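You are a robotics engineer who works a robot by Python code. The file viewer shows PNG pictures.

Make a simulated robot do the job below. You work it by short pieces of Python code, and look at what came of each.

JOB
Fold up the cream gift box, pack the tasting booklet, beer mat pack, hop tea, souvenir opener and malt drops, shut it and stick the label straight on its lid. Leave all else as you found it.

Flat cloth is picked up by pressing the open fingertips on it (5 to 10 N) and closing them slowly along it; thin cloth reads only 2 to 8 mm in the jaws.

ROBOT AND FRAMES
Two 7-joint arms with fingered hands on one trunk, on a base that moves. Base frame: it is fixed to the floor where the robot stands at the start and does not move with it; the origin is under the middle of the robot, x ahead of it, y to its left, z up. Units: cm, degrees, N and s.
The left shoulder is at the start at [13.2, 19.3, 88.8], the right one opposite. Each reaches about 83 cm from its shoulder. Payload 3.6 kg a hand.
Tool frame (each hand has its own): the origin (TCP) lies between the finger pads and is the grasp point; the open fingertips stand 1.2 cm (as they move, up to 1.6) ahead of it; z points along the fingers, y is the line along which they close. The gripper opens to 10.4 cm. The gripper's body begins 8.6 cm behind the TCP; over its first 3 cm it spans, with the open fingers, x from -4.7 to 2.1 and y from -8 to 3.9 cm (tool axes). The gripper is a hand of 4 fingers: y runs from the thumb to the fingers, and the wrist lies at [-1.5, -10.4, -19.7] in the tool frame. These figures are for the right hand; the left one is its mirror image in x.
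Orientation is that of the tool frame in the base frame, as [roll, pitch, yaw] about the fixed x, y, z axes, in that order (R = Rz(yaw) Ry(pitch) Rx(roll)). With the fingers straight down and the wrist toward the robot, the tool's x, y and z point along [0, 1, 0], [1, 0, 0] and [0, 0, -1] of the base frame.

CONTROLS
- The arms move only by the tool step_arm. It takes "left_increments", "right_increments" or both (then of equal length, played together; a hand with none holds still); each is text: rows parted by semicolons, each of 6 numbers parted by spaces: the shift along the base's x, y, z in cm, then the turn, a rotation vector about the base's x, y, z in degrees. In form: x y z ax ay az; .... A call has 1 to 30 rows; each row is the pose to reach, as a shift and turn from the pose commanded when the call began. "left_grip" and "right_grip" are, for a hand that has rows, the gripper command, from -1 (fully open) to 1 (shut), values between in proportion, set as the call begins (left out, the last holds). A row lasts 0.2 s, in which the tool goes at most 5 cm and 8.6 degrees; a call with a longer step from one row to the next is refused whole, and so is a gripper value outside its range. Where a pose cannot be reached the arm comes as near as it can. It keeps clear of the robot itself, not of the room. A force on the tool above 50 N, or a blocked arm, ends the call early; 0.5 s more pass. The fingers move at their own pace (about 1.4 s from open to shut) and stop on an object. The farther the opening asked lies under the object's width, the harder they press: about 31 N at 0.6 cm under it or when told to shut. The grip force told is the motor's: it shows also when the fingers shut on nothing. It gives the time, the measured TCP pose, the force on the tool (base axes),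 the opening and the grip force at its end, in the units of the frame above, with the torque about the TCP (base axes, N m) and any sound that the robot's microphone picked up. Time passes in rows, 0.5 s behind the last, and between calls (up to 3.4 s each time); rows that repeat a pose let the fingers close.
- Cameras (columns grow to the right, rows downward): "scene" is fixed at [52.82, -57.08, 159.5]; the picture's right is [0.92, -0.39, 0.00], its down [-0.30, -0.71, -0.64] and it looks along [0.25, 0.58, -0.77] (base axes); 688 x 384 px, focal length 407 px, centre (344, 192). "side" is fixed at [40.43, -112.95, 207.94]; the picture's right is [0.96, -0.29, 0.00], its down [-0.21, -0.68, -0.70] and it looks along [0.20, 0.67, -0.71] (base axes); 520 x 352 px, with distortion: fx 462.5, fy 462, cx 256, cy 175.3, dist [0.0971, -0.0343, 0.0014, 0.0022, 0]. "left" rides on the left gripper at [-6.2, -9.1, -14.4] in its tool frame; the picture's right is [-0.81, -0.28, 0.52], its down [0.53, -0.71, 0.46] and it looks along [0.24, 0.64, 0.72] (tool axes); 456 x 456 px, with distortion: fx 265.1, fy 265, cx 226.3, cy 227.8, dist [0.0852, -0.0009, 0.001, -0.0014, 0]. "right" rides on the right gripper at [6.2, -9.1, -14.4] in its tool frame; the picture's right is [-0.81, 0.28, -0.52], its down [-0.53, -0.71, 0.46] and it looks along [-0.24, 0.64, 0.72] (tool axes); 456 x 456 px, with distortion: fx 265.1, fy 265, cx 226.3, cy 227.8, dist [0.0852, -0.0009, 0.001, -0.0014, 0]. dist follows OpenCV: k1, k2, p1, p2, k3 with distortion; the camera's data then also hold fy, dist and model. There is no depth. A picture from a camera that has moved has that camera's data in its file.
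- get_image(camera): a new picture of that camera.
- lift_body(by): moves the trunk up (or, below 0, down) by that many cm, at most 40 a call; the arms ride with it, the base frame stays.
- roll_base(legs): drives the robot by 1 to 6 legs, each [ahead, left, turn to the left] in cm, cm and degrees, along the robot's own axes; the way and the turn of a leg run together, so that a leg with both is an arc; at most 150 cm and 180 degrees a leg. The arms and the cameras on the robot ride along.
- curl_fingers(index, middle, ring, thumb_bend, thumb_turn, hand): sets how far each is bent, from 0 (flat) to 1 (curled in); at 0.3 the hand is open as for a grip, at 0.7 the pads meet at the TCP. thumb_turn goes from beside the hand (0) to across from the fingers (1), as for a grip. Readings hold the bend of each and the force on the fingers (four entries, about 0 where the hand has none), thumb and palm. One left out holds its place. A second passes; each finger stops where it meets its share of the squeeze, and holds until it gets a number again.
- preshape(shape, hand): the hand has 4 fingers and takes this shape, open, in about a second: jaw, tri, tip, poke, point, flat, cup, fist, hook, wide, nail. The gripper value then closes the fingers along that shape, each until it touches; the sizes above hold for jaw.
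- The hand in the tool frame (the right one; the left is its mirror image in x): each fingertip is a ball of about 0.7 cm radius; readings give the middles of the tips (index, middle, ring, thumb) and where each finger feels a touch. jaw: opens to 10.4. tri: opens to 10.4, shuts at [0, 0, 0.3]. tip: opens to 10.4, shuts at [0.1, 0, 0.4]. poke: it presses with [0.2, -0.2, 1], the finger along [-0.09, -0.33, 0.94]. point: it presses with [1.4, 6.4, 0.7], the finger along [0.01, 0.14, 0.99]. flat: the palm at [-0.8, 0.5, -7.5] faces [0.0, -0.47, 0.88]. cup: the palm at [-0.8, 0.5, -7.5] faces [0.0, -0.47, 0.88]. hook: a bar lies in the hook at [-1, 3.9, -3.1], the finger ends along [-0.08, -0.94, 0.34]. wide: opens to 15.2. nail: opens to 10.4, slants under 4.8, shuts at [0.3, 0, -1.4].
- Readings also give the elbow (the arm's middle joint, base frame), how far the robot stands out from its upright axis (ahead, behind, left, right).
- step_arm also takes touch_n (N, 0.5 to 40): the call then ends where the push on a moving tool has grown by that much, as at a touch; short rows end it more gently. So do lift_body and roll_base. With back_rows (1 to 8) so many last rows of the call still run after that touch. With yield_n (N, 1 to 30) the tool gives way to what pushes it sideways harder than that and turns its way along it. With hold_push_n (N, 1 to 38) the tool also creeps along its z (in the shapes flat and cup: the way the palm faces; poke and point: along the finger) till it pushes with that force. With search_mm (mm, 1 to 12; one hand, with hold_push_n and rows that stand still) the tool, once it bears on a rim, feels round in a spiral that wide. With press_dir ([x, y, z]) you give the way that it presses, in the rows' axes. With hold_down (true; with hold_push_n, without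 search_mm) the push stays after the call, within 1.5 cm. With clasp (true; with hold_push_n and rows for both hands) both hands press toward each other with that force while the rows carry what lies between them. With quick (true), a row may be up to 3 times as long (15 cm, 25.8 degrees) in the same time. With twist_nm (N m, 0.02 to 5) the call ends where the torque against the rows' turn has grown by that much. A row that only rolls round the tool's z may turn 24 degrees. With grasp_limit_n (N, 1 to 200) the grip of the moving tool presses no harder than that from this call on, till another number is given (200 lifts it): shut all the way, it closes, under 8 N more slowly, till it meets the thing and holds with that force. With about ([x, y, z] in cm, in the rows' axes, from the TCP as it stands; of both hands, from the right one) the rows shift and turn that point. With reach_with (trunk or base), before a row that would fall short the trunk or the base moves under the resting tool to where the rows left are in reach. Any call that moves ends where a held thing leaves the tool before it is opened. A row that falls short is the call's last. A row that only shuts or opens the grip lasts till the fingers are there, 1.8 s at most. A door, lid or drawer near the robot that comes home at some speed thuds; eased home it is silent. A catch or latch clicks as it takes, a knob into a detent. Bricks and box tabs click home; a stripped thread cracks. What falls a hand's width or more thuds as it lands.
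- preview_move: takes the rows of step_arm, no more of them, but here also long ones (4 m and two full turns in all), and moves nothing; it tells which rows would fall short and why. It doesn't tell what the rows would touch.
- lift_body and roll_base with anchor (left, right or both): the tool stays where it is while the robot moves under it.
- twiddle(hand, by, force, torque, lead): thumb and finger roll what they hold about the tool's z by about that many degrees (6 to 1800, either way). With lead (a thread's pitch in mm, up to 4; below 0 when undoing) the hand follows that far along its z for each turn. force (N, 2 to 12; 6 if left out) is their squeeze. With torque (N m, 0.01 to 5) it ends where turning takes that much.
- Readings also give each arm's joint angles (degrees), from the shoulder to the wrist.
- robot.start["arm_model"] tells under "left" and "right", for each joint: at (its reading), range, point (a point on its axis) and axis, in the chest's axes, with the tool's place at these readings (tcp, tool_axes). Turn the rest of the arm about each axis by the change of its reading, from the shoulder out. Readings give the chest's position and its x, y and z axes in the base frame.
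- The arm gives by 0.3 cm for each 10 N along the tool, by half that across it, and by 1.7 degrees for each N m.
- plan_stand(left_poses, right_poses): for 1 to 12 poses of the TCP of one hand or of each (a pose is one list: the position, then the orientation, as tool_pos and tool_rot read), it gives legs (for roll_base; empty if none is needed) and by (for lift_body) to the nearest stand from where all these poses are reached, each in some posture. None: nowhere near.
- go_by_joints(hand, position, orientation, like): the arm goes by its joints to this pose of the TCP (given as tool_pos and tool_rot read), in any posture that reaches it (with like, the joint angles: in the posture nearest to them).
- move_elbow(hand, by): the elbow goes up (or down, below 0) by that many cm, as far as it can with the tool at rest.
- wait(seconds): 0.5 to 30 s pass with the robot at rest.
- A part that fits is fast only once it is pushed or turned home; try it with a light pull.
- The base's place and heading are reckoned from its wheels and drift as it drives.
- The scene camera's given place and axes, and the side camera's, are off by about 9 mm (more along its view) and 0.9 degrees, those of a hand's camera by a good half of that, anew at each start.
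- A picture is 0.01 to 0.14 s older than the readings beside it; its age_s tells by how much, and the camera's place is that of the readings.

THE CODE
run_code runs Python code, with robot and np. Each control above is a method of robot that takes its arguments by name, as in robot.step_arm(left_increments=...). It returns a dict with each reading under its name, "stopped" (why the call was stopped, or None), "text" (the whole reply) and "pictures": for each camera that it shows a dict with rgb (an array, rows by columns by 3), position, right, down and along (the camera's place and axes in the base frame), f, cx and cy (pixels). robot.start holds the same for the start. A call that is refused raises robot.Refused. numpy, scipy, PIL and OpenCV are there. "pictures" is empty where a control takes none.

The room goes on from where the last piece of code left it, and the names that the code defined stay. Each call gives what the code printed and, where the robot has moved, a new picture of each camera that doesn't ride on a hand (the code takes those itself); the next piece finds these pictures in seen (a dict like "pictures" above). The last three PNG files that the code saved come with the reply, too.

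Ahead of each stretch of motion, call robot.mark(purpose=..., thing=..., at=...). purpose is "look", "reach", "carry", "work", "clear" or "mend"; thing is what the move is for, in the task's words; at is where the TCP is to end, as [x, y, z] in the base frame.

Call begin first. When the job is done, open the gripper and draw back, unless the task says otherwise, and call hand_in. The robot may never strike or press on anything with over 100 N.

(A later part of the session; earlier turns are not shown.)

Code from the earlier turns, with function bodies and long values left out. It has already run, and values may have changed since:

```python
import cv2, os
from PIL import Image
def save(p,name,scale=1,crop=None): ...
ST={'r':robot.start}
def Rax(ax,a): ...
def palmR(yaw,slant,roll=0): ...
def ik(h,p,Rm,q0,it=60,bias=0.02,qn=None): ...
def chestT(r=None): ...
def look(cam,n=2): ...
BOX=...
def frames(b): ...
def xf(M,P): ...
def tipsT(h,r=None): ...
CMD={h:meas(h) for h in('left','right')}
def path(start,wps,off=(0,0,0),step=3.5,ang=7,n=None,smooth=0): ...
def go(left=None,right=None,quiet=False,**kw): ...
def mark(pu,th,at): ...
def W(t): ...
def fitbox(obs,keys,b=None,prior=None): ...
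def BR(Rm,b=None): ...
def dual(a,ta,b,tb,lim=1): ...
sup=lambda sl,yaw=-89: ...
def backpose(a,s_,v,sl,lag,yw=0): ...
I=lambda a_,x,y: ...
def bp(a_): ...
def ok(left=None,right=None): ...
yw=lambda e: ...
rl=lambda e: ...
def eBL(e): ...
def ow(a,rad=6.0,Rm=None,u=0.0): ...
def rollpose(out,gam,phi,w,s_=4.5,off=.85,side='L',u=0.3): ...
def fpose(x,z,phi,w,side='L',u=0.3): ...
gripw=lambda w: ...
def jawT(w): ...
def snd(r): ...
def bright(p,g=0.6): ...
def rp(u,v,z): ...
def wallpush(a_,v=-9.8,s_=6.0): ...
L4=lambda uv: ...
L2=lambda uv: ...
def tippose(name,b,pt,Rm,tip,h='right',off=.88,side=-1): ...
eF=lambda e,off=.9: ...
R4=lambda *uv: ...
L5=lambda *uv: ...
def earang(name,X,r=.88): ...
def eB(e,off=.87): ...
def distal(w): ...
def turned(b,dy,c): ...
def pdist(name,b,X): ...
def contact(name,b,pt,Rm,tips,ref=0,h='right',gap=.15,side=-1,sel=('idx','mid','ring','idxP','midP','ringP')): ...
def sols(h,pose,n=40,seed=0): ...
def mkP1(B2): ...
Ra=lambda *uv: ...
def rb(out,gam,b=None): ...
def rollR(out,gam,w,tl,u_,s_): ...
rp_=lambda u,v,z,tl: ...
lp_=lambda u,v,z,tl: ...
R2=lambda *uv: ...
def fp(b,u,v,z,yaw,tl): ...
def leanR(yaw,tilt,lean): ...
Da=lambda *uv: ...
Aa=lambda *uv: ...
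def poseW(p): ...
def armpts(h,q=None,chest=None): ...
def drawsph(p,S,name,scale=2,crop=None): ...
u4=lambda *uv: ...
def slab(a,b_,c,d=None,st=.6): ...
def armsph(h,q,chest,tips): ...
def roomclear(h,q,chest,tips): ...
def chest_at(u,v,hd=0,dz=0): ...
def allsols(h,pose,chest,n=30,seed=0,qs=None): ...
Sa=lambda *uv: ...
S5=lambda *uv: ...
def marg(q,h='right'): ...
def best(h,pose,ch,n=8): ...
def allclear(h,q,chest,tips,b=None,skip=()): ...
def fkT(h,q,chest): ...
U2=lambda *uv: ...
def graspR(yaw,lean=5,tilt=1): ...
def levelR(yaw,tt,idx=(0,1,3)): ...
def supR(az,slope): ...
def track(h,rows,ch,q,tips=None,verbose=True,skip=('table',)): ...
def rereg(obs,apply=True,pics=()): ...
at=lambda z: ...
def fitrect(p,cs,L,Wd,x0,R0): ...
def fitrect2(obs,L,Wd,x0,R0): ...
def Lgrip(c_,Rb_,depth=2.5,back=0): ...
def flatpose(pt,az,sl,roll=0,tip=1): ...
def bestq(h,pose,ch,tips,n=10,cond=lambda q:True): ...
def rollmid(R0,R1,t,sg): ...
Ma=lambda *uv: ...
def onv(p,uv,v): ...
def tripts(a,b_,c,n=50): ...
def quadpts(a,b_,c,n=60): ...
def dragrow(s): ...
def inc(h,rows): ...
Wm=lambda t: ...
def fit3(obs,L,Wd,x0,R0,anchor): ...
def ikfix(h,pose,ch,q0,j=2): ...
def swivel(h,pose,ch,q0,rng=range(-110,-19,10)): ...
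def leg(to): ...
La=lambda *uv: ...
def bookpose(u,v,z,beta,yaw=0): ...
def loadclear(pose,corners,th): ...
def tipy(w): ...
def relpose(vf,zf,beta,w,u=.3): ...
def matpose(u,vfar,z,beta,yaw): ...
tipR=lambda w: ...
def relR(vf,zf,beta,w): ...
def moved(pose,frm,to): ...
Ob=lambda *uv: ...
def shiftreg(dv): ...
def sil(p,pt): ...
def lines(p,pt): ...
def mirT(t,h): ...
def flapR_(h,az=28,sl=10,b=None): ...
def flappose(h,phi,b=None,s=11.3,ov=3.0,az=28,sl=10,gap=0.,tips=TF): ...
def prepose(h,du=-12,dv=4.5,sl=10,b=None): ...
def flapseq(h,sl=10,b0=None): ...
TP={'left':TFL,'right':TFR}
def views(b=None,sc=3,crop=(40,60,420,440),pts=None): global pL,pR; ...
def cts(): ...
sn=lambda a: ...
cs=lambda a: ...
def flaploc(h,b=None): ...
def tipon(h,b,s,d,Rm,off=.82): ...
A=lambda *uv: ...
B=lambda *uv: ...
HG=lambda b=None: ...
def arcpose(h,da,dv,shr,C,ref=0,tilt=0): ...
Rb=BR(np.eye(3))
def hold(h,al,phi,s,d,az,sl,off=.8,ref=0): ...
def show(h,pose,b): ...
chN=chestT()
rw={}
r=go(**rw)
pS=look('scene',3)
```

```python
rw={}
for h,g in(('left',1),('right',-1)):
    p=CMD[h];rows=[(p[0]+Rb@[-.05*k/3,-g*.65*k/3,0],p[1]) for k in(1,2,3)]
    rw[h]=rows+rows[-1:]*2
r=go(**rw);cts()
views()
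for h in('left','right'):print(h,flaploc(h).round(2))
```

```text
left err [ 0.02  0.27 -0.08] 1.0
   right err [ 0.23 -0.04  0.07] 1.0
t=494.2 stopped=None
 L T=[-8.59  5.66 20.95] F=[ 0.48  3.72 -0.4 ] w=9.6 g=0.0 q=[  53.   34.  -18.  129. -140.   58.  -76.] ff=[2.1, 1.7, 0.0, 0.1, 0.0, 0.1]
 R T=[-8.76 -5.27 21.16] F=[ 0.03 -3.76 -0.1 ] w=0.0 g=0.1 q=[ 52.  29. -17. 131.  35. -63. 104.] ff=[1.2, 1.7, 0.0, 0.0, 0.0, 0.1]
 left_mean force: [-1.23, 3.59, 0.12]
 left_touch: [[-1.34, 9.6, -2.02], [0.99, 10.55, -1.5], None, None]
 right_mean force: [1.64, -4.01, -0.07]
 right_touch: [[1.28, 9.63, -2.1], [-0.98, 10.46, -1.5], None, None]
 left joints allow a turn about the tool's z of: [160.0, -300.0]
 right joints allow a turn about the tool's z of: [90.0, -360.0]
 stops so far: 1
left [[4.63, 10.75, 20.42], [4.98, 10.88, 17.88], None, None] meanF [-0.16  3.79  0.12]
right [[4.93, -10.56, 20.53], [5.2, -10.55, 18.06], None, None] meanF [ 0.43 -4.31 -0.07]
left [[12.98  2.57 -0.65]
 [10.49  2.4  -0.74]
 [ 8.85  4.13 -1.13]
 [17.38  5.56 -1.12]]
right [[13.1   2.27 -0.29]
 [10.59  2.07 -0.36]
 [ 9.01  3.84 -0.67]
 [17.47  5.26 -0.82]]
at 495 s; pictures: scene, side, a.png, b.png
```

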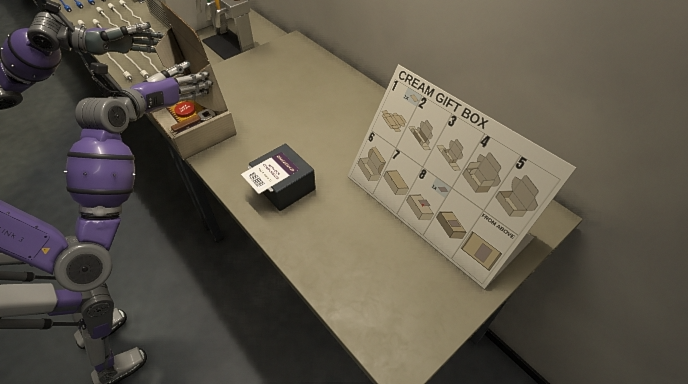

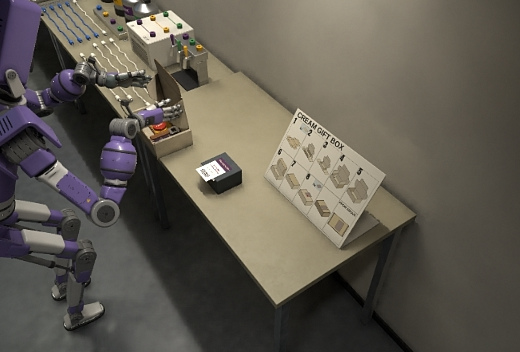

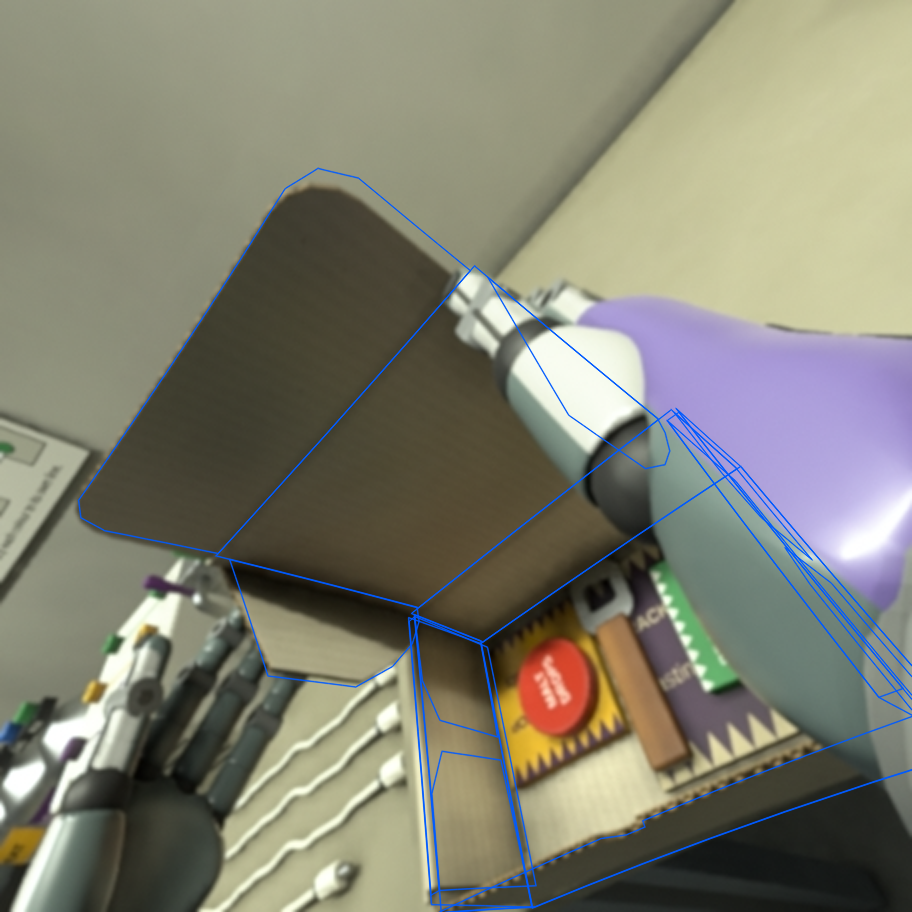

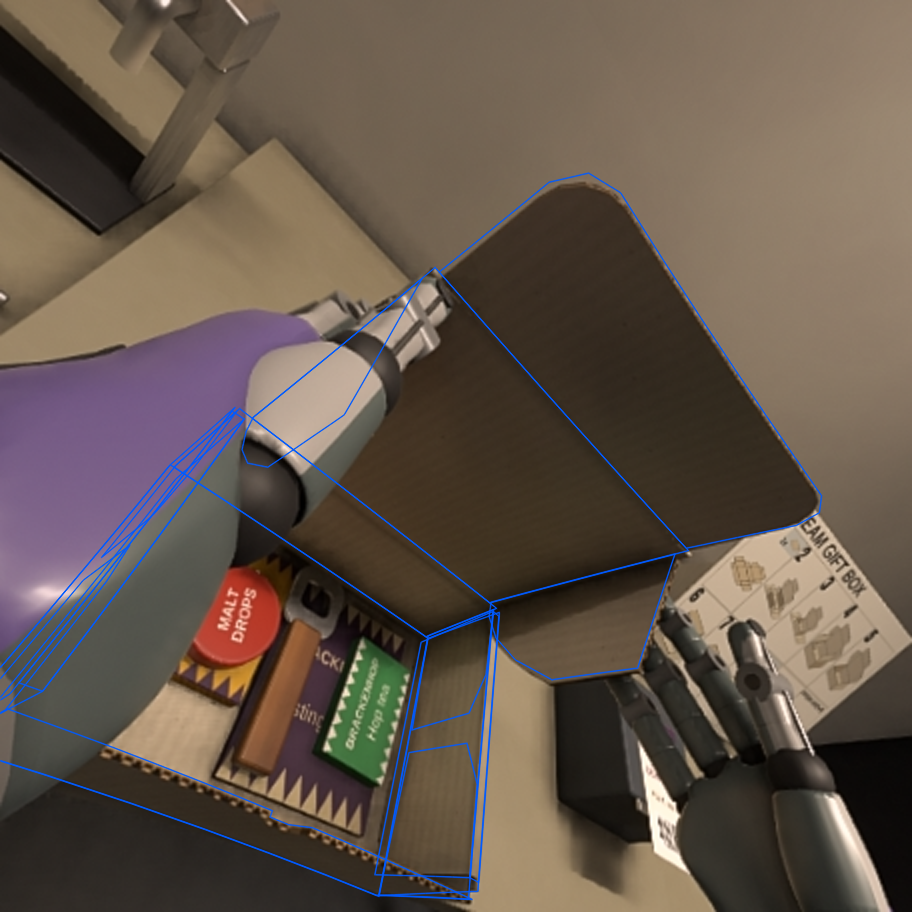

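```python
mark('work','lid of the cream gift box',hold('right',40,96,13,2.4,21,8)[0][0])
C5={h:CMD[h] for h in('left','right')}
rw={}
for h in('left','right'):
    rows=[arcpose(h,da,.1*da/30,.15*min(1,da/15),C5,ref=0,tilt=da*.24) for da in(2,5.5,10,14.5,19,23,27,30)]
    rw[h]=rows+rows[-1:]*2
r=go(**rw);cts()
views(dict(BOX,lid=37,flapL=97,flapR=97))
pS=look('scene',3);save(pS,'c.png',4,(90,0,330,200))
```

```text
left err [ 0.06  0.04 -0.1 ] 0.3
   right err [0.14 0.08 0.13] 0.4
t=497.1 stopped=None
 L T=[-14.31   5.59  16.2 ] F=[-0.88  0.89  0.  ] w=0.02 g=0.0 q=[  32.   36.  -16.  137. -150.   42.  -81.] ff=[0.0, 0.1, 0.0, 0.0, 0.1, 0.1]
 R T=[-14.6   -4.78  16.5 ] F=[-0.78  0.54  0.9 ] w=0.0 g=0.0 q=[ 32.  30. -16. 138.  26. -47.  98.] ff=[0.0, 0.9, 0.0, 0.0, 0.0, 0.1]
 left_mean force: [0.06, 0.24, 0.13]
 right_mean force: [0.15, -0.73, 0.33]
 right_touch: [None, [-0.8, 11.34, -1.77], None, None]
 left joints allow a turn about the tool's z of: [140.0, -310.0]
 right joints allow a turn about the tool's z of: [100.0, -360.0]
 stops so far: 1
left [] meanF [0.13 0.21 0.13]
right [None, [0.48, -10.77, 14.64], None, None] meanF [-0.06 -0.74  0.33]
at 497 s; pictures: scene, side, a.png, b.png, c.png
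```

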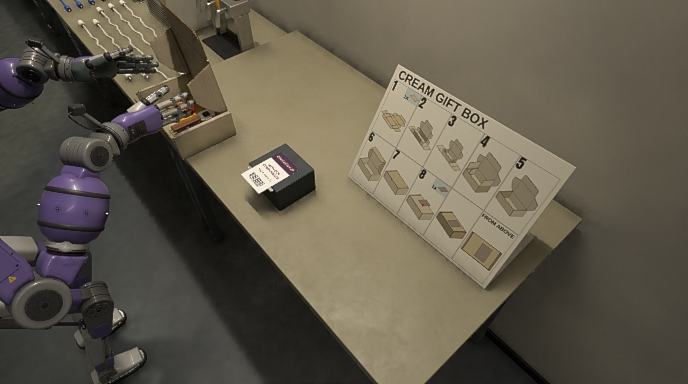

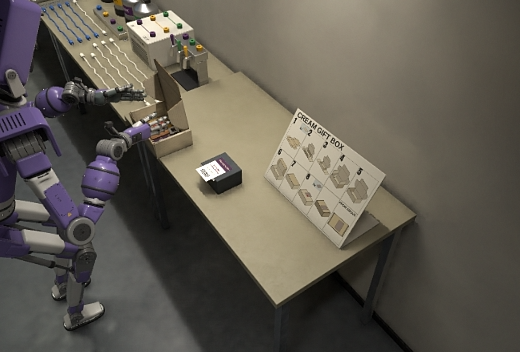

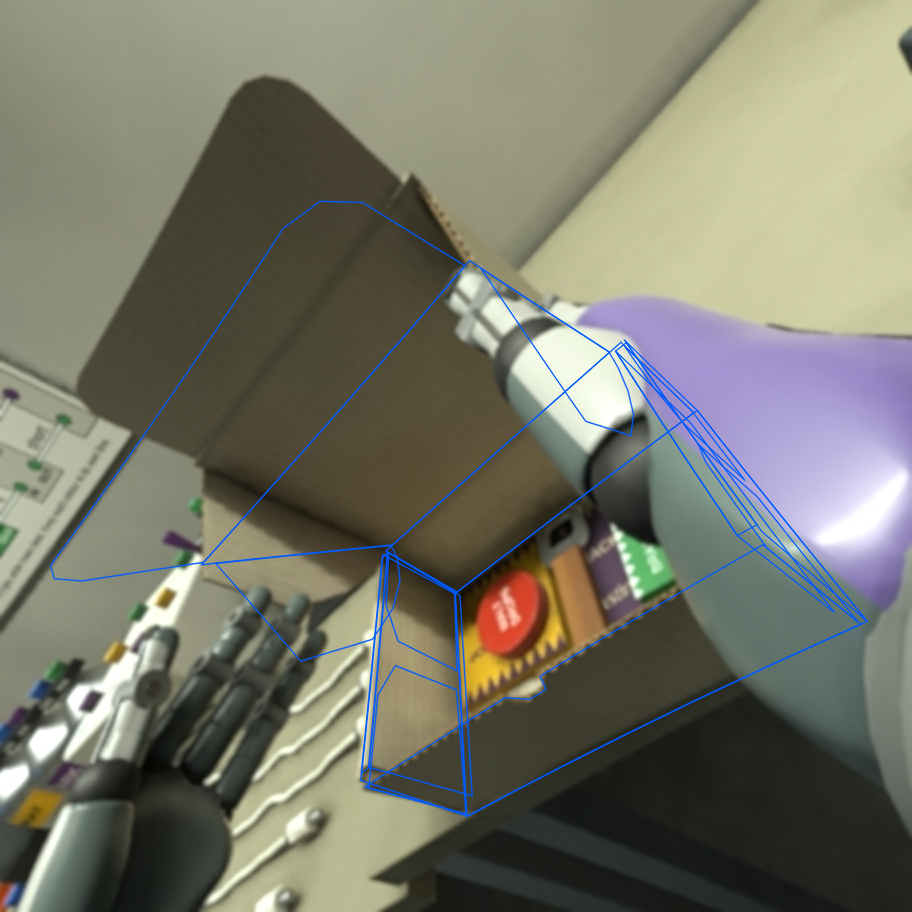

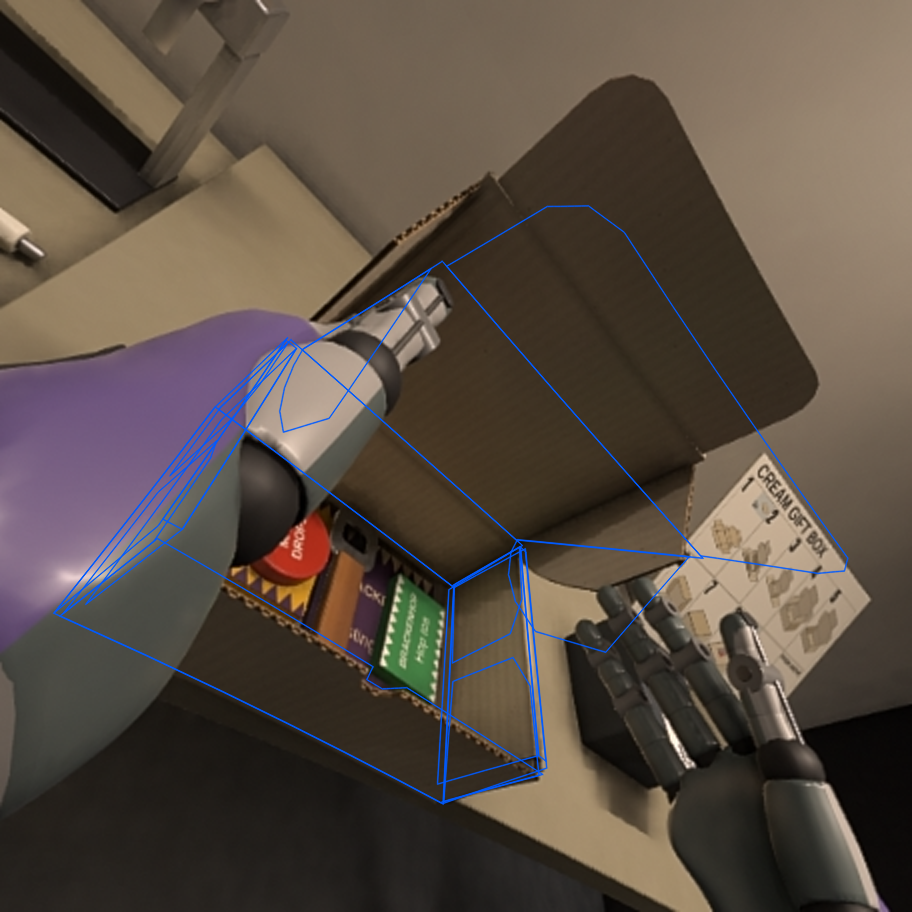

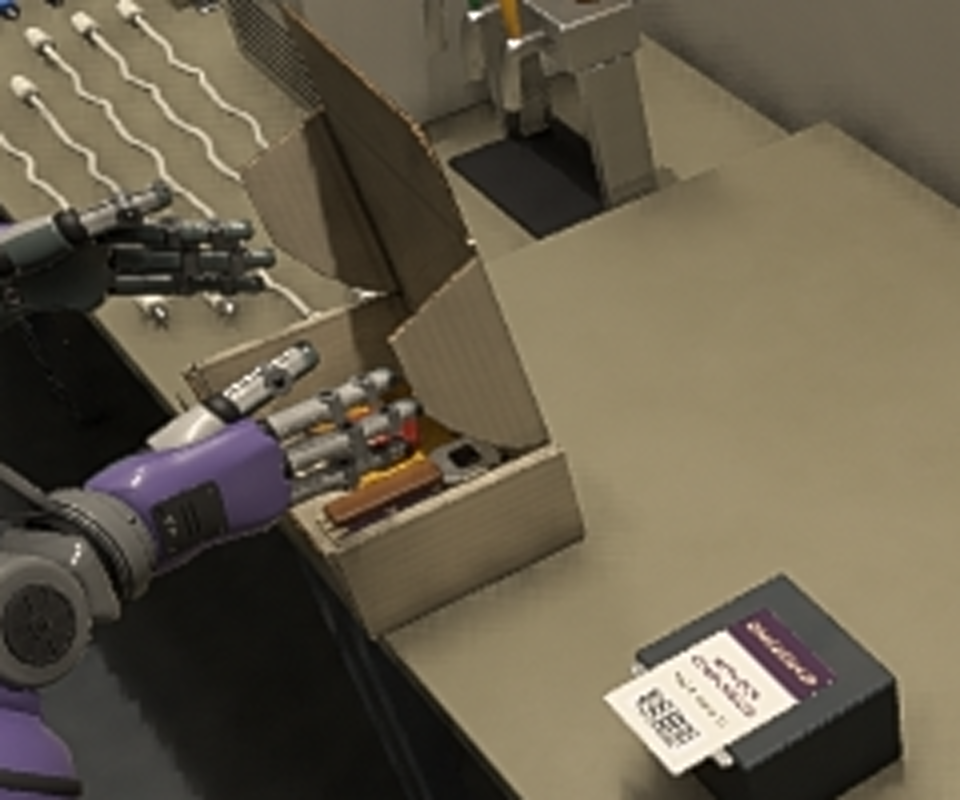

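```python
PR4=look('right',8);PL4=look('left',8)
def enh(p,crop,sc,name,gam=.6):
    im=p['rgb'][crop[1]:crop[3],crop[0]:crop[2]].astype(float)
    lo,hi=np.percentile(im,1),np.percentile(im,99.5);im=np.clip((im-lo)/(hi-lo),0,1)**gam*255
    Image.fromarray(cv2.resize(im.astype(np.uint8),None,fx=sc,fy=sc,interpolation=cv2.INTER_CUBIC)).save(name)
enh(PR4,(140,235,240,335),10,'a.png');enh(PL4,(215,230,315,330),10,'b.png')
pS=look('scene',8);enh(pS,(150,50,250,150),10,'c.png',.8)
```

```text
at 497 s; pictures: a.png, b.png, c.png
```

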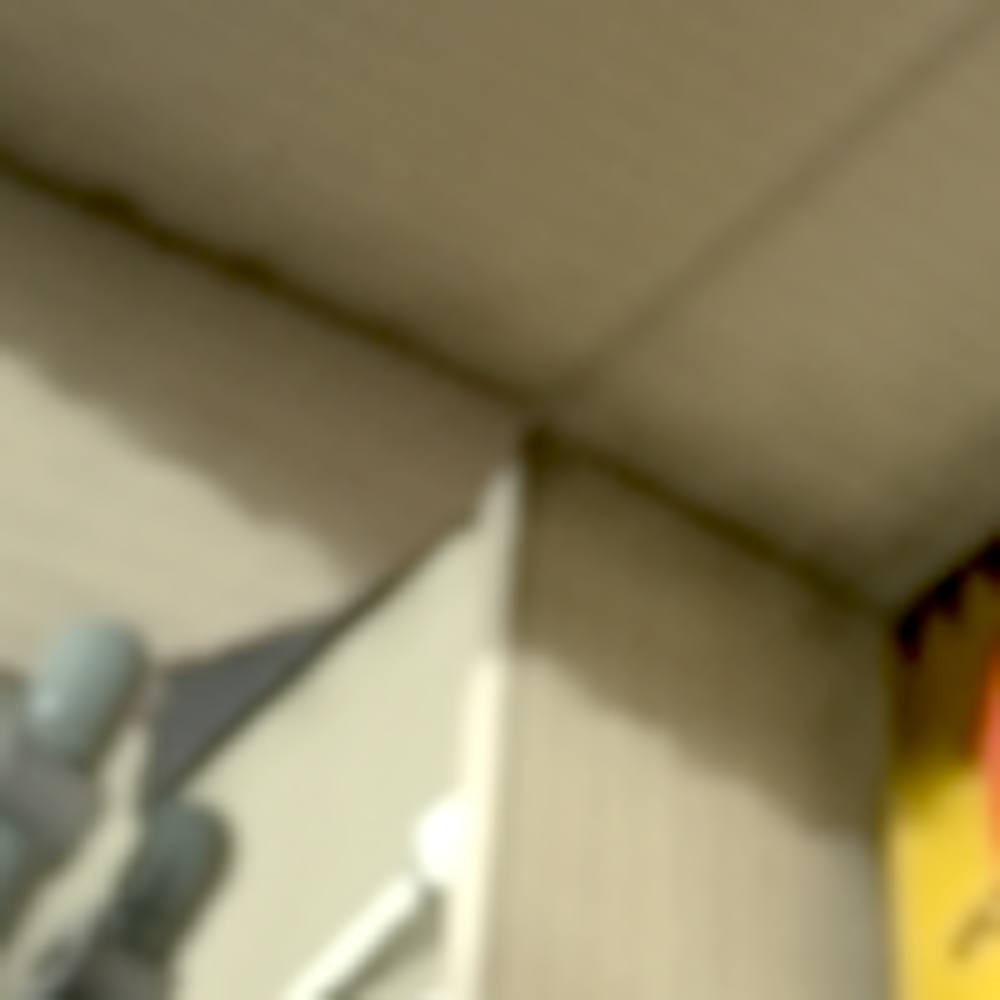

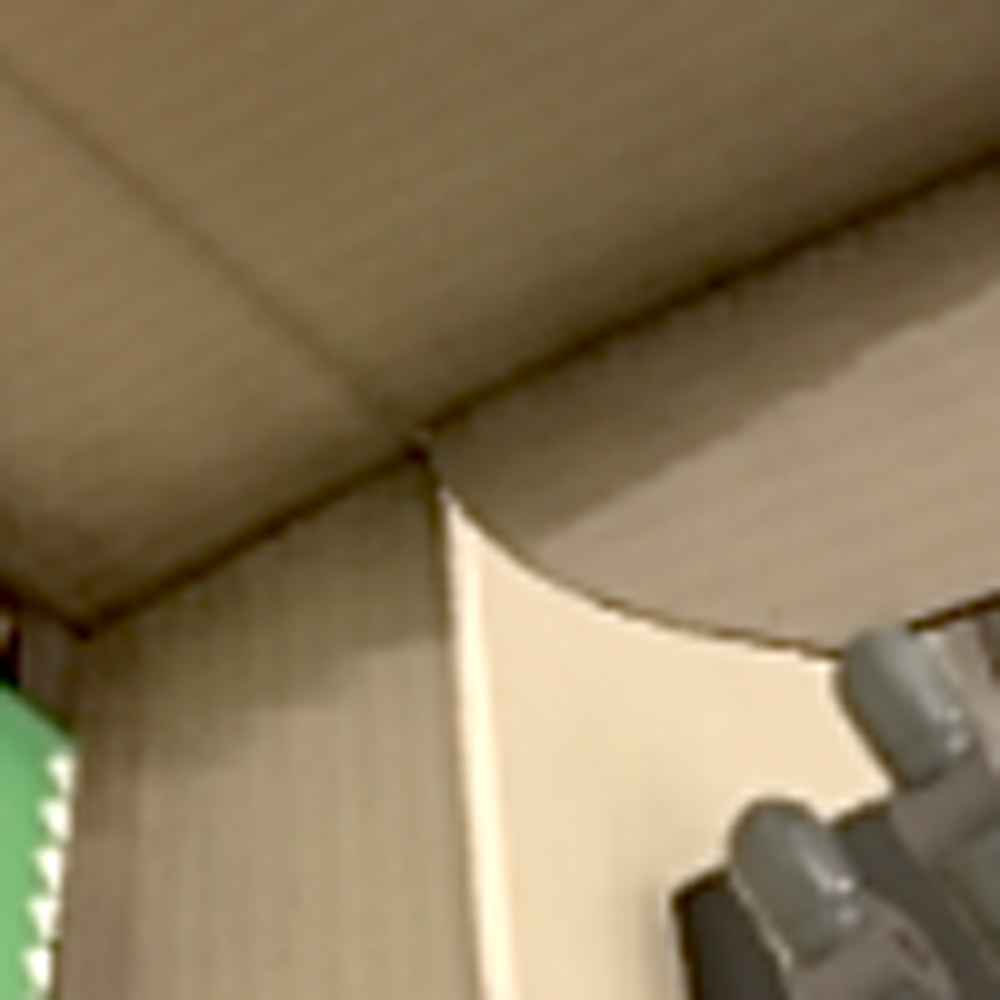

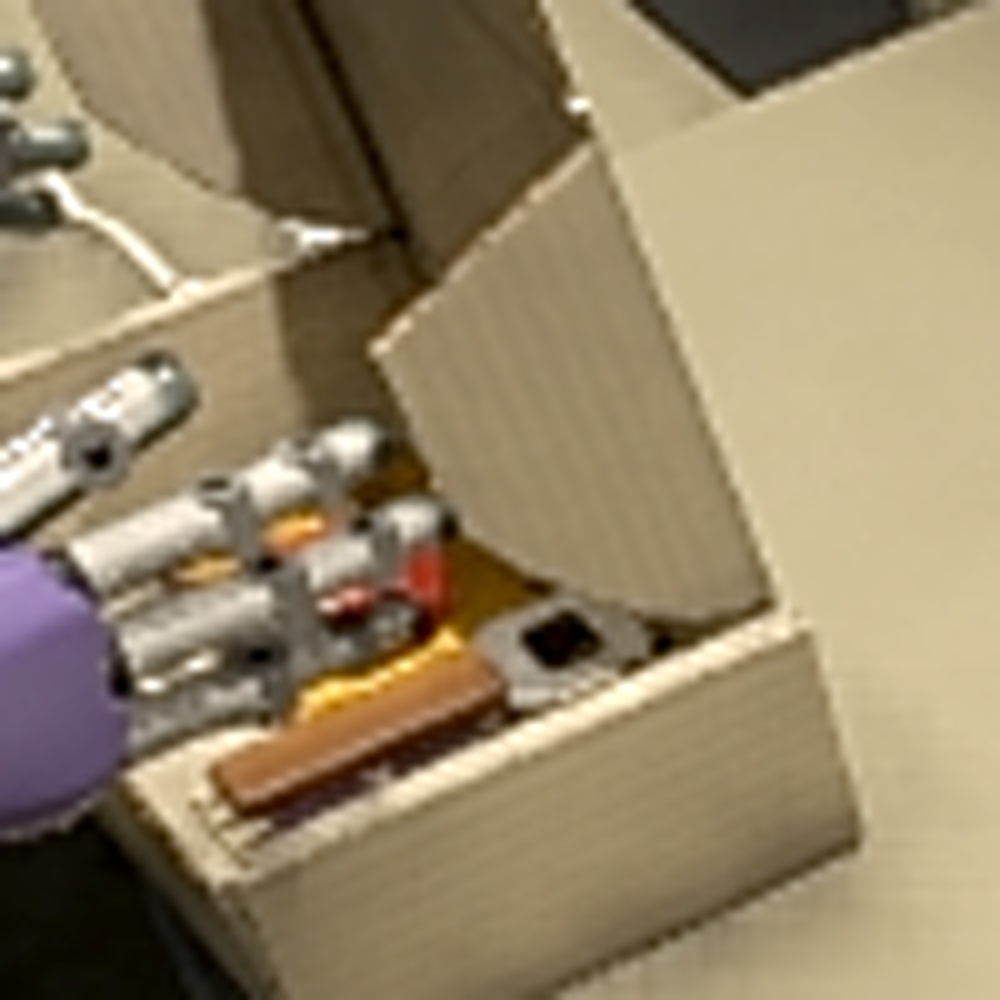

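```python
pR,pL=PR4,PL4
obs=[(pR,'lid',(31.2,10.95),U2(197,461)),(pR,'lid',(31.2,-10.95),U2(410,173)),(pR,'lid',(15.8,10.95),U2(388,551)),(pR,'flapL',(28.05,17.9),U2(203,577)),(pR,'front',(-15.75,11.8),U2(364,787)),(pR,'base',(8,11.2),U2(456,594)),
(pL,'lid',(31.2,-10.95),U2(702,456)),(pL,'lid',(31.2,10.95),U2(490,173)),(pL,'lid',(15.8,-10.95),U2(514,548)),(pL,'flapR',(28.05,-17.9),U2(684,553)),(pL,'flapL',(28.05,17.9),U2(395,240)),(pL,'front',(-15.75,-11.8),U2(538,777)),(pL,'base',(8,-11.2),U2(447,586))]
b4=fitbox(obs,['u','v','yaw','z','back','lid','flapL','flapR'],dict(BOX,lid=7,flapL=70,flapR=88),prior={'back':(88.5,1)})
BOX.update(flapL=70,flapR=68)
def show2(h,pose,b):
    g=1 if h=='left' else -1
    L=xf(np.linalg.inv(frames(b)['lid']),pose[0]+mirT(TP[h],h)@pose[1].T)
    q,e=ik(h,chN[1].T@(pose[0]-chN[0]),chN[1].T@pose[1],np.array(ST['r'][h+'_joint angles']))
    print(h,pose[0].round(1),'s,d,v',np.c_[L[:,0]-15.8,L[:,2],g*L[:,1]].round(1).tolist(),q.round(0),allclear(h,q,chN,TP[h],b,skip=('flapL','flapR','lid')))
for h in('left','right'):
    for al,sl in((84.5,40),(70,25.5),(55,10.5),(42,-2.5),(34,-5)):
        p,b=hold(h,al,90,13,-.6,26,40,off=.2) if al>84 else (None,dict(BOX,lid=180-BOX['back']-al,flapL=92,flapR=92))
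        if p is not None:Cx={h:p}
        else:p=arcpose(h,84.5-al,0,0,Cx,tilt=40-sl)
        show2(h,p,b)
```

```text
{'u': -5.2, 'v': 0.0, 'yaw': -2.8, 'z': -0.1, 'back': 91.2, 'lid': 3.3, 'flapL': 77.4, 'flapR': 91.4} res [ 0.3  0.2  2.   0.6  1.6 -0.   1.8  0.3 -0.4  2.3  2.5 -1.1  1.3 -0.5  0.7 -1.8  0.1 -2.  -1.5  1.1  1.  -1.2  0.9  0.2 -0.9 -0.7  2.7]
left [-5.3  6.1 23.5] s,d,v [[13.0, -0.6, 11.1], [10.7, 0.2, 11.7], [9.7, 2.2, 12.4], [18.2, 0.7, 11.2]] [  79.   35.  -25.  113. -118.   82.  -76.] [(-0.0, 'tuck', 'th'), (8.7, 'outL', 'ring'), (8.7, 's1L', 'ring')]
left [-9.   6.2 20.8] s,d,v [[13.0, -0.6, 11.2], [10.7, 0.2, 11.7], [9.7, 2.2, 12.4], [18.2, 0.7, 11.2]] [  62.   39.  -22.  127. -130.   68.  -79.] [(-0.0, 'tuck', 'th'), (7.6, 'outL', 'ring'), (7.6, 's1L', 'ring')]
left [-12.    6.4  17.1] s,d,v [[13.0, -0.6, 11.1], [10.7, 0.2, 11.7], [9.7, 2.2, 12.4], [18.2, 0.7, 11.2]] [  42.   41.  -19.  134. -146.   47.  -85.] [(-0.0, 'tuck', 'th'), (5.9, 'outL', 'ring'), (5.9, 's1L', 'ring')]
left [-13.7   6.5  13.3] s,d,v [[13.0, -0.6, 11.1], [10.7, 0.2, 11.7], [9.7, 2.2, 12.4], [18.2, 0.7, 11.2]] [  28.   38.  -18.  131. -157.   24.  -93.] [(-0.0, 'tuck', 'th'), (4.1, 'outL', 'ring'), (4.1, 's1L', 'ring')]
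left [-14.7   6.5  11.6] s,d,v [[13.0, -0.6, 11.1], [10.8, 0.4, 11.7], [10.0, 2.5, 12.4], [18.3, 0.2, 11.2]] [  24.   38.  -19.  129. -160.   18.  -95.] [(-0.3, 'tuck', 'th'), (2.7, 'outL', 'ring'), (2.7, 's1L', 'ring')]
right [-5.8 -6.2 23.5] s,d,v [[13.0, -0.6, 11.2], [10.6, 0.0, 11.6], [9.9, 2.1, 12.3], [18.2, 0.6, 11.1]] [ 77.  30. -21. 114.  56. -87. 105.] [(-0.1, 'tuck', 'th'), (8.9, 'outR', 'ring'), (8.9, 's1R', 'ring')]
right [-9.4 -6.  20.8] s,d,v [[13.0, -0.6, 11.1], [10.6, 0.0, 11.6], [9.9, 2.1, 12.3], [18.2, 0.6, 11.1]] [ 61.  34. -19. 129.  45. -73. 101.] [(-0.1, 'tuck', 'th'), (7.8, 'outR', 'ring'), (7.8, 's1R', 'ring')]
right [-12.4  -5.9  17.1] s,d,v [[13.0, -0.6, 11.2], [10.6, 0.0, 11.6], [9.9, 2.1, 12.3], [18.2, 0.6, 11.1]] [ 41.  35. -18. 136.  30. -52.  94.] [(-0.1, 'tuck', 'th'), (6.1, 'outR', 'ring'), (6.1, 's1R', 'ring')]
right [-14.1  -5.8  13.4] s,d,v [[13.0, -0.6, 11.2], [10.6, 0.0, 11.6], [9.9, 2.1, 12.3], [18.2, 0.6, 11.1]] [ 27.  34. -18. 132.  19. -28.  86.] [(-0.1, 'tuck', 'th'), (4.2, 'outR', 'ringP'), (4.2, 's1R', 'ringP')]
right [-15.2  -5.8  11.7] s,d,v [[13.0, -0.6, 11.1], [10.7, 0.3, 11.6], [10.2, 2.4, 12.3], [18.3, 0.1, 11.1]] [ 23.  33. -18. 131.  16. -21.  85.] [(-0.3, 'tuck', 'th'), (2.8, 'outR', 'ringP'), (2.8, 's1R', 'ringP')]
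at 497 s; pictures: none, as the robot has not moved
```

```python
BOX.update(u=-5.15,v=-0.05,yaw=-2.7,back=90.3,lid=4.4,flapL=76,flapR=74);Rb=BR(np.eye(3))
def flapR2(h,az,sl):
    g=1 if h=='left' else -1
    return BR(Rax([0,1,0],sl)@palmR(-g*az,0,-g*90))
def hold2(h,s,d,vv,az,sl,b=None):
    g=1 if h=='left' else -1;Rm=flapR2(h,az,sl)
    X=xf(frames(b or BOX)['lid'],[15.8+s,g*vv,d])[0];return X-Rm@mirT(TP[h][0],h),Rm
for h in('left','right'):
    Cx={h:hold2(h,13,-.6,11.1,23,42)}
    for da,tl in((0,0),(15,15),(30,30),(42,39),(50,42)):
        show2(h,arcpose(h,da,0,0,Cx,tilt=tl),dict(BOX,lid=BOX['lid']+da,flapL=92,flapR=92))
rw={}
for h,g in(('left',1),('right',-1)):
    p=CMD[h]
    wp=[(p[0]+Rb@[-.9,g*3.2,1.2],p[1]),hold2(h,12.6,5,15.6,24,27),hold2(h,13,-.6,13.6,23,42),hold2(h,13,-.6,12.6,23,42)]
    rw[h]=path(p,wp,step=1.8,smooth=1,n=11)
    track(h,rw[h],chN,np.array(r[h+'_joint angles']),TP[h])
```

```text
left [-4.4  5.9 25.5] s,d,v [[13.0, -0.6, 11.1], [10.8, 0.4, 11.0], [9.8, 2.6, 11.1], [18.2, 0.4, 12.1]] [  75.   31.  -19.  113. -119.   80.  -64.] [(0.7, 'tuck', 'th'), (8.7, 's1L', 'ring'), (8.7, 's2L', 'ring')]
left [-8.7  6.1 22.9] s,d,v [[13.0, -0.6, 11.1], [10.8, 0.4, 11.0], [9.8, 2.6, 11.1], [18.2, 0.4, 12.1]] [  58.   35.  -16.  128. -129.   64.  -69.] [(0.7, 'tuck', 'th'), (7.5, 's1L', 'ring'), (7.5, 's2L', 'ring')]
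left [-12.3   6.2  19.3] s,d,v [[13.0, -0.6, 11.1], [10.8, 0.4, 11.0], [9.8, 2.6, 11.1], [18.2, 0.4, 12.1]] [  39.   38.  -15.  133. -139.   41.  -78.] [(0.7, 'tuck', 'th'), (5.7, 's1L', 'ring'), (5.7, 's2L', 'ring')]
left [-14.4   6.3  16.3] s,d,v [[13.0, -0.6, 11.1], [10.8, 0.5, 11.0], [10.0, 2.8, 11.1], [18.2, 0.1, 12.1]] [  28.   39.  -16.  132. -144.   23.  -85.] [(0.7, 'tuck', 'th'), (4.0, 's1L', 'ring'), (4.0, 's2L', 'ring')]
left [-15.6   6.4  14.5] s,d,v [[13.0, -0.6, 11.1], [10.9, 0.7, 11.0], [10.3, 3.0, 11.1], [18.3, -0.3, 12.1]] [  24.   40.  -17.  130. -146.   15.  -88.] [(0.7, 'tuck', 'idx'), (2.5, 'outL', 'ringP'), (2.5, 's1L', 'ringP')]
right [-4.8 -6.  25.5] s,d,v [[13.0, -0.6, 11.1], [10.6, 0.3, 10.9], [10.0, 2.4, 11.0], [18.1, 0.3, 12.1]] [ 73.  25. -15. 115.  54. -86. 117.] [(0.7, 'tuck', 'th'), (8.9, 's1R', 'ring'), (8.9, 's2R', 'ring')]
right [-9.2 -5.7 23. ] s,d,v [[13.0, -0.6, 11.1], [10.6, 0.3, 10.9], [10.0, 2.4, 11.0], [18.1, 0.3, 12.1]] [ 56.  29. -13. 130.  45. -70. 111.] [(0.7, 'tuck', 'th'), (7.8, 's1R', 'ring'), (7.8, 's2R', 'ring')]
right [-12.7  -5.6  19.4] s,d,v [[13.0, -0.6, 11.1], [10.6, 0.3, 10.9], [10.0, 2.4, 11.0], [18.1, 0.3, 12.1]] [ 37.  31. -13. 135.  36. -46. 101.] [(0.7, 'tuck', 'th'), (6.0, 's1R', 'ring'), (6.0, 's2R', 'ring')]
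right [-14.9  -5.5  16.4] s,d,v [[13.0, -0.6, 11.1], [10.7, 0.4, 10.9], [10.1, 2.6, 11.0], [18.2, 0.0, 12.1]] [ 27.  33. -15. 134.  31. -28.  94.] [(0.7, 'tuck', 'th'), (4.2, 'outR', 'ringP'), (4.2, 's1R', 'ringP')]
right [-16.   -5.4  14.6] s,d,v [[13.0, -0.6, 11.1], [10.8, 0.6, 10.9], [10.4, 2.8, 11.0], [18.2, -0.4, 12.1]] [ 23.  34. -16. 132.  29. -20.  92.] [(0.7, 'tuck', 'th'), (2.7, 'outR', 'ringP'), (2.7, 's1R', 'ringP')]
   0 [-14.7   7.1  16.9] [  31.   39.  -13.  138. -146.   41.  -80.]  [(1.0, 'flapL', 'mid'), (4.4, 'outL', 'ring')]
   1 [-14.8   8.5  17.6] [  30.   42.  -10.  138. -143.   40.  -80.]  [(1.3, 'flapL', 'mid'), (5.5, 'outL', 'ring')]
   2 [-14.1   9.3  18.7] [  34.   45.   -9.  138. -137.   43.  -77.]  [(1.4, 'flapL', 'mid'), (6.0, 'outL', 'ring')]
   3 [-13.    9.8  20. ] [  39.   47.   -9.  136. -130.   47.  -74.]  [(1.4, 'flapL', 'idx'), (6.6, 'outL', 'ring')]
   4 [-12.   10.3  21.3] [  44.   48.  -10.  133. -124.   51.  -72.]  [(1.9, 'flapL', 'mid'), (6.7, 'lid', 'idx')]
   5 [-10.8  10.5  22.4] [  50.   48.  -11.  130. -118.   54.  -71.]  [(2.1, 'flapL', 'ring'), (5.9, 'lid', 'idx')]
   6 [-9.4 10.3 23.2] [  57.   47.  -14.  127. -116.   59.  -69.]  [(1.9, 'flapL', 'ring'), (5.0, 'lid', 'idx')]
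   7 [-7.9  9.7 23.9] [  63.   45.  -17.  123. -115.   64.  -67.]  [(1.7, 'flapL', 'ring'), (3.8, 'lid', 'idx')]
   8 [-6.4  9.2 24.6] [  69.   43.  -20.  119. -114.   68.  -65.]  [(1.5, 'flapL', 'ring'), (2.8, 'lid', 'idx')]
   9 [-5.1  8.4 25.1] [  74.   41.  -22.  115. -113.   72.  -63.]  [(1.1, 'flapL', 'ring'), (2.0, 'lid', 'idx')]
   10 [-4.3  7.4 25.5] [  77.   39.  -24.  113. -114.   74.  -62.]  [(0.3, 'flapL', 'ring'), (0.9, 'lid', 'mid')]
   0 [-15.3  -6.4  17. ] [ 30.  33. -12. 140.  29. -46.  99.]  [(0.9, 'flapR', 'mid'), (4.7, 'outR', 'ring')]
   1 [-15.4  -7.7  17.7] [ 30.  36. -10. 140.  32. -45.  99.]  [(1.0, 'flapR', 'mid'), (5.7, 'outR', 'ring')]
   2 [-14.8  -8.5  18.8] [ 33.  38.  -8. 140.  38. -49. 102.]  [(1.1, 'flapR', 'mid'), (6.2, 'outR', 'ring')]
   3 [-13.8  -9.1  20.1] [ 38.  40.  -8. 138.  44. -54. 106.]  [(1.2, 'flapR', 'mid'), (6.9, 'outR', 'ring')]
   4 [-12.8  -9.7  21.3] [ 43.  41.  -7. 136.  50. -58. 108.]  [(1.6, 'flapR', 'mid'), (6.6, 'lid', 'mid')]
   5 [-11.6 -10.   22.5] [ 49.  41.  -8. 133.  55. -61. 111.]  [(1.7, 'flapR', 'ring'), (5.9, 'lid', 'idx')]
   6 [-10.2  -9.9  23.3] [ 55.  41. -10. 130.  57. -66. 113.]  [(1.6, 'flapR', 'ring'), (4.9, 'lid', 'idx')]
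   7 [-8.7 -9.5 23.9] [ 61.  39. -13. 126.  59. -70. 115.]  [(1.5, 'flapR', 'ring'), (3.8, 'lid', 'idx')]
   8 [-7.1 -9.  24.6] [ 67.  38. -16. 122.  60. -74. 117.]  [(1.3, 'flapR', 'ring'), (2.8, 'lid', 'idx')]
   9 [-5.8 -8.4 25.1] [ 72.  36. -18. 118.  61. -77. 118.]  [(0.9, 'flapR', 'ring'), (1.9, 'lid', 'mid')]
   10 [-4.9 -7.4 25.5] [ 75.  34. -20. 115.  60. -79. 120.]  [(0.2, 'flapR', 'ring'), (0.8, 'lid', 'mid')]
at 497 s; pictures: none, as the robot has not moved
```

```python
mark('mend','lid of the cream gift box',hold2('right',13,-.6,11.1,23,42)[0])
for h in rw:
    rw[h]=rw[h]+[hold2(h,13,-.6,v,23,42) for v in(12.0,11.5,11.1,10.8,10.8,10.8)]
r=go(**rw);cts()
BOX.update(flapL=92,flapR=92)
views()
pS=look('scene',3);save(pS,'c.png',4,(90,0,330,200))
def lidloc(h,b=None):
    g=1 if h=='left' else -1
    L=xf(np.linalg.inv(frames(b or BOX)['lid']),tipsT(h));return np.c_[L[:,0]-15.8,L[:,2],g*L[:,1]].round(2)
for h in rw:print(lidloc(h))
```

```text
left err [ 0.08  0.33 -0.23] 1.2
   right err [ 0.17 -0.3  -0.02] 1.4
t=501.2 stopped=None
 L T=[-4.33  5.88 25.26] F=[-0.07  5.03  0.1 ] w=9.6 g=0.0 q=[  78.   37.  -26.  114. -117.   74.  -60.] ff=[1.7, 1.0, 2.7, 0.1, 0.1, 0.0]
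 R T=[-4.64 -5.96 25.48] F=[-0.08 -5.19 -0.2 ] w=9.6 g=0.0 q=[ 76.  31. -22. 115.  57. -80. 122.] ff=[0.1, 3.2, 1.9, 0.0, 0.1, 0.1]
 left_mean force: [-1.8, 5.6, 0.26]
 left_touch: [[-0.91, 9.38, -2.49], [1.03, 10.9, -2.22], [3.18, 9.84, -2.03], None]
 right_mean force: [1.2, -6.05, 0.52]
 right_touch: [None, [-1.04, 10.63, -1.61], [-3.16, 9.47, -1.73], None]
 left joints allow a turn about the tool's z of: [60.0, -350.0]
 right joints allow a turn about the tool's z of: [80.0, -70.0]
 stops so far: 1
left [[7.21, 11.27, 20.52], [7.06, 11.49, 18.06], [4.91, 10.99, 17.09], None] meanF [-0.13  5.88  0.26]
right [None, [7.17, -10.77, 18.26], [4.9, -10.52, 17.47], None] meanF [-0.57 -6.14  0.52]
[[12.82 -0.56 11.66]
 [10.44  0.26 11.96]
 [ 9.71  2.61 11.44]
 [18.05  0.41 12.24]]
[[13.11 -0.7  11.28]
 [10.56  0.07 11.3 ]
 [ 9.95  2.43 10.99]
 [18.17  0.21 12.18]]
at 502 s; pictures: scene, side, a.png, b.png, c.png
```

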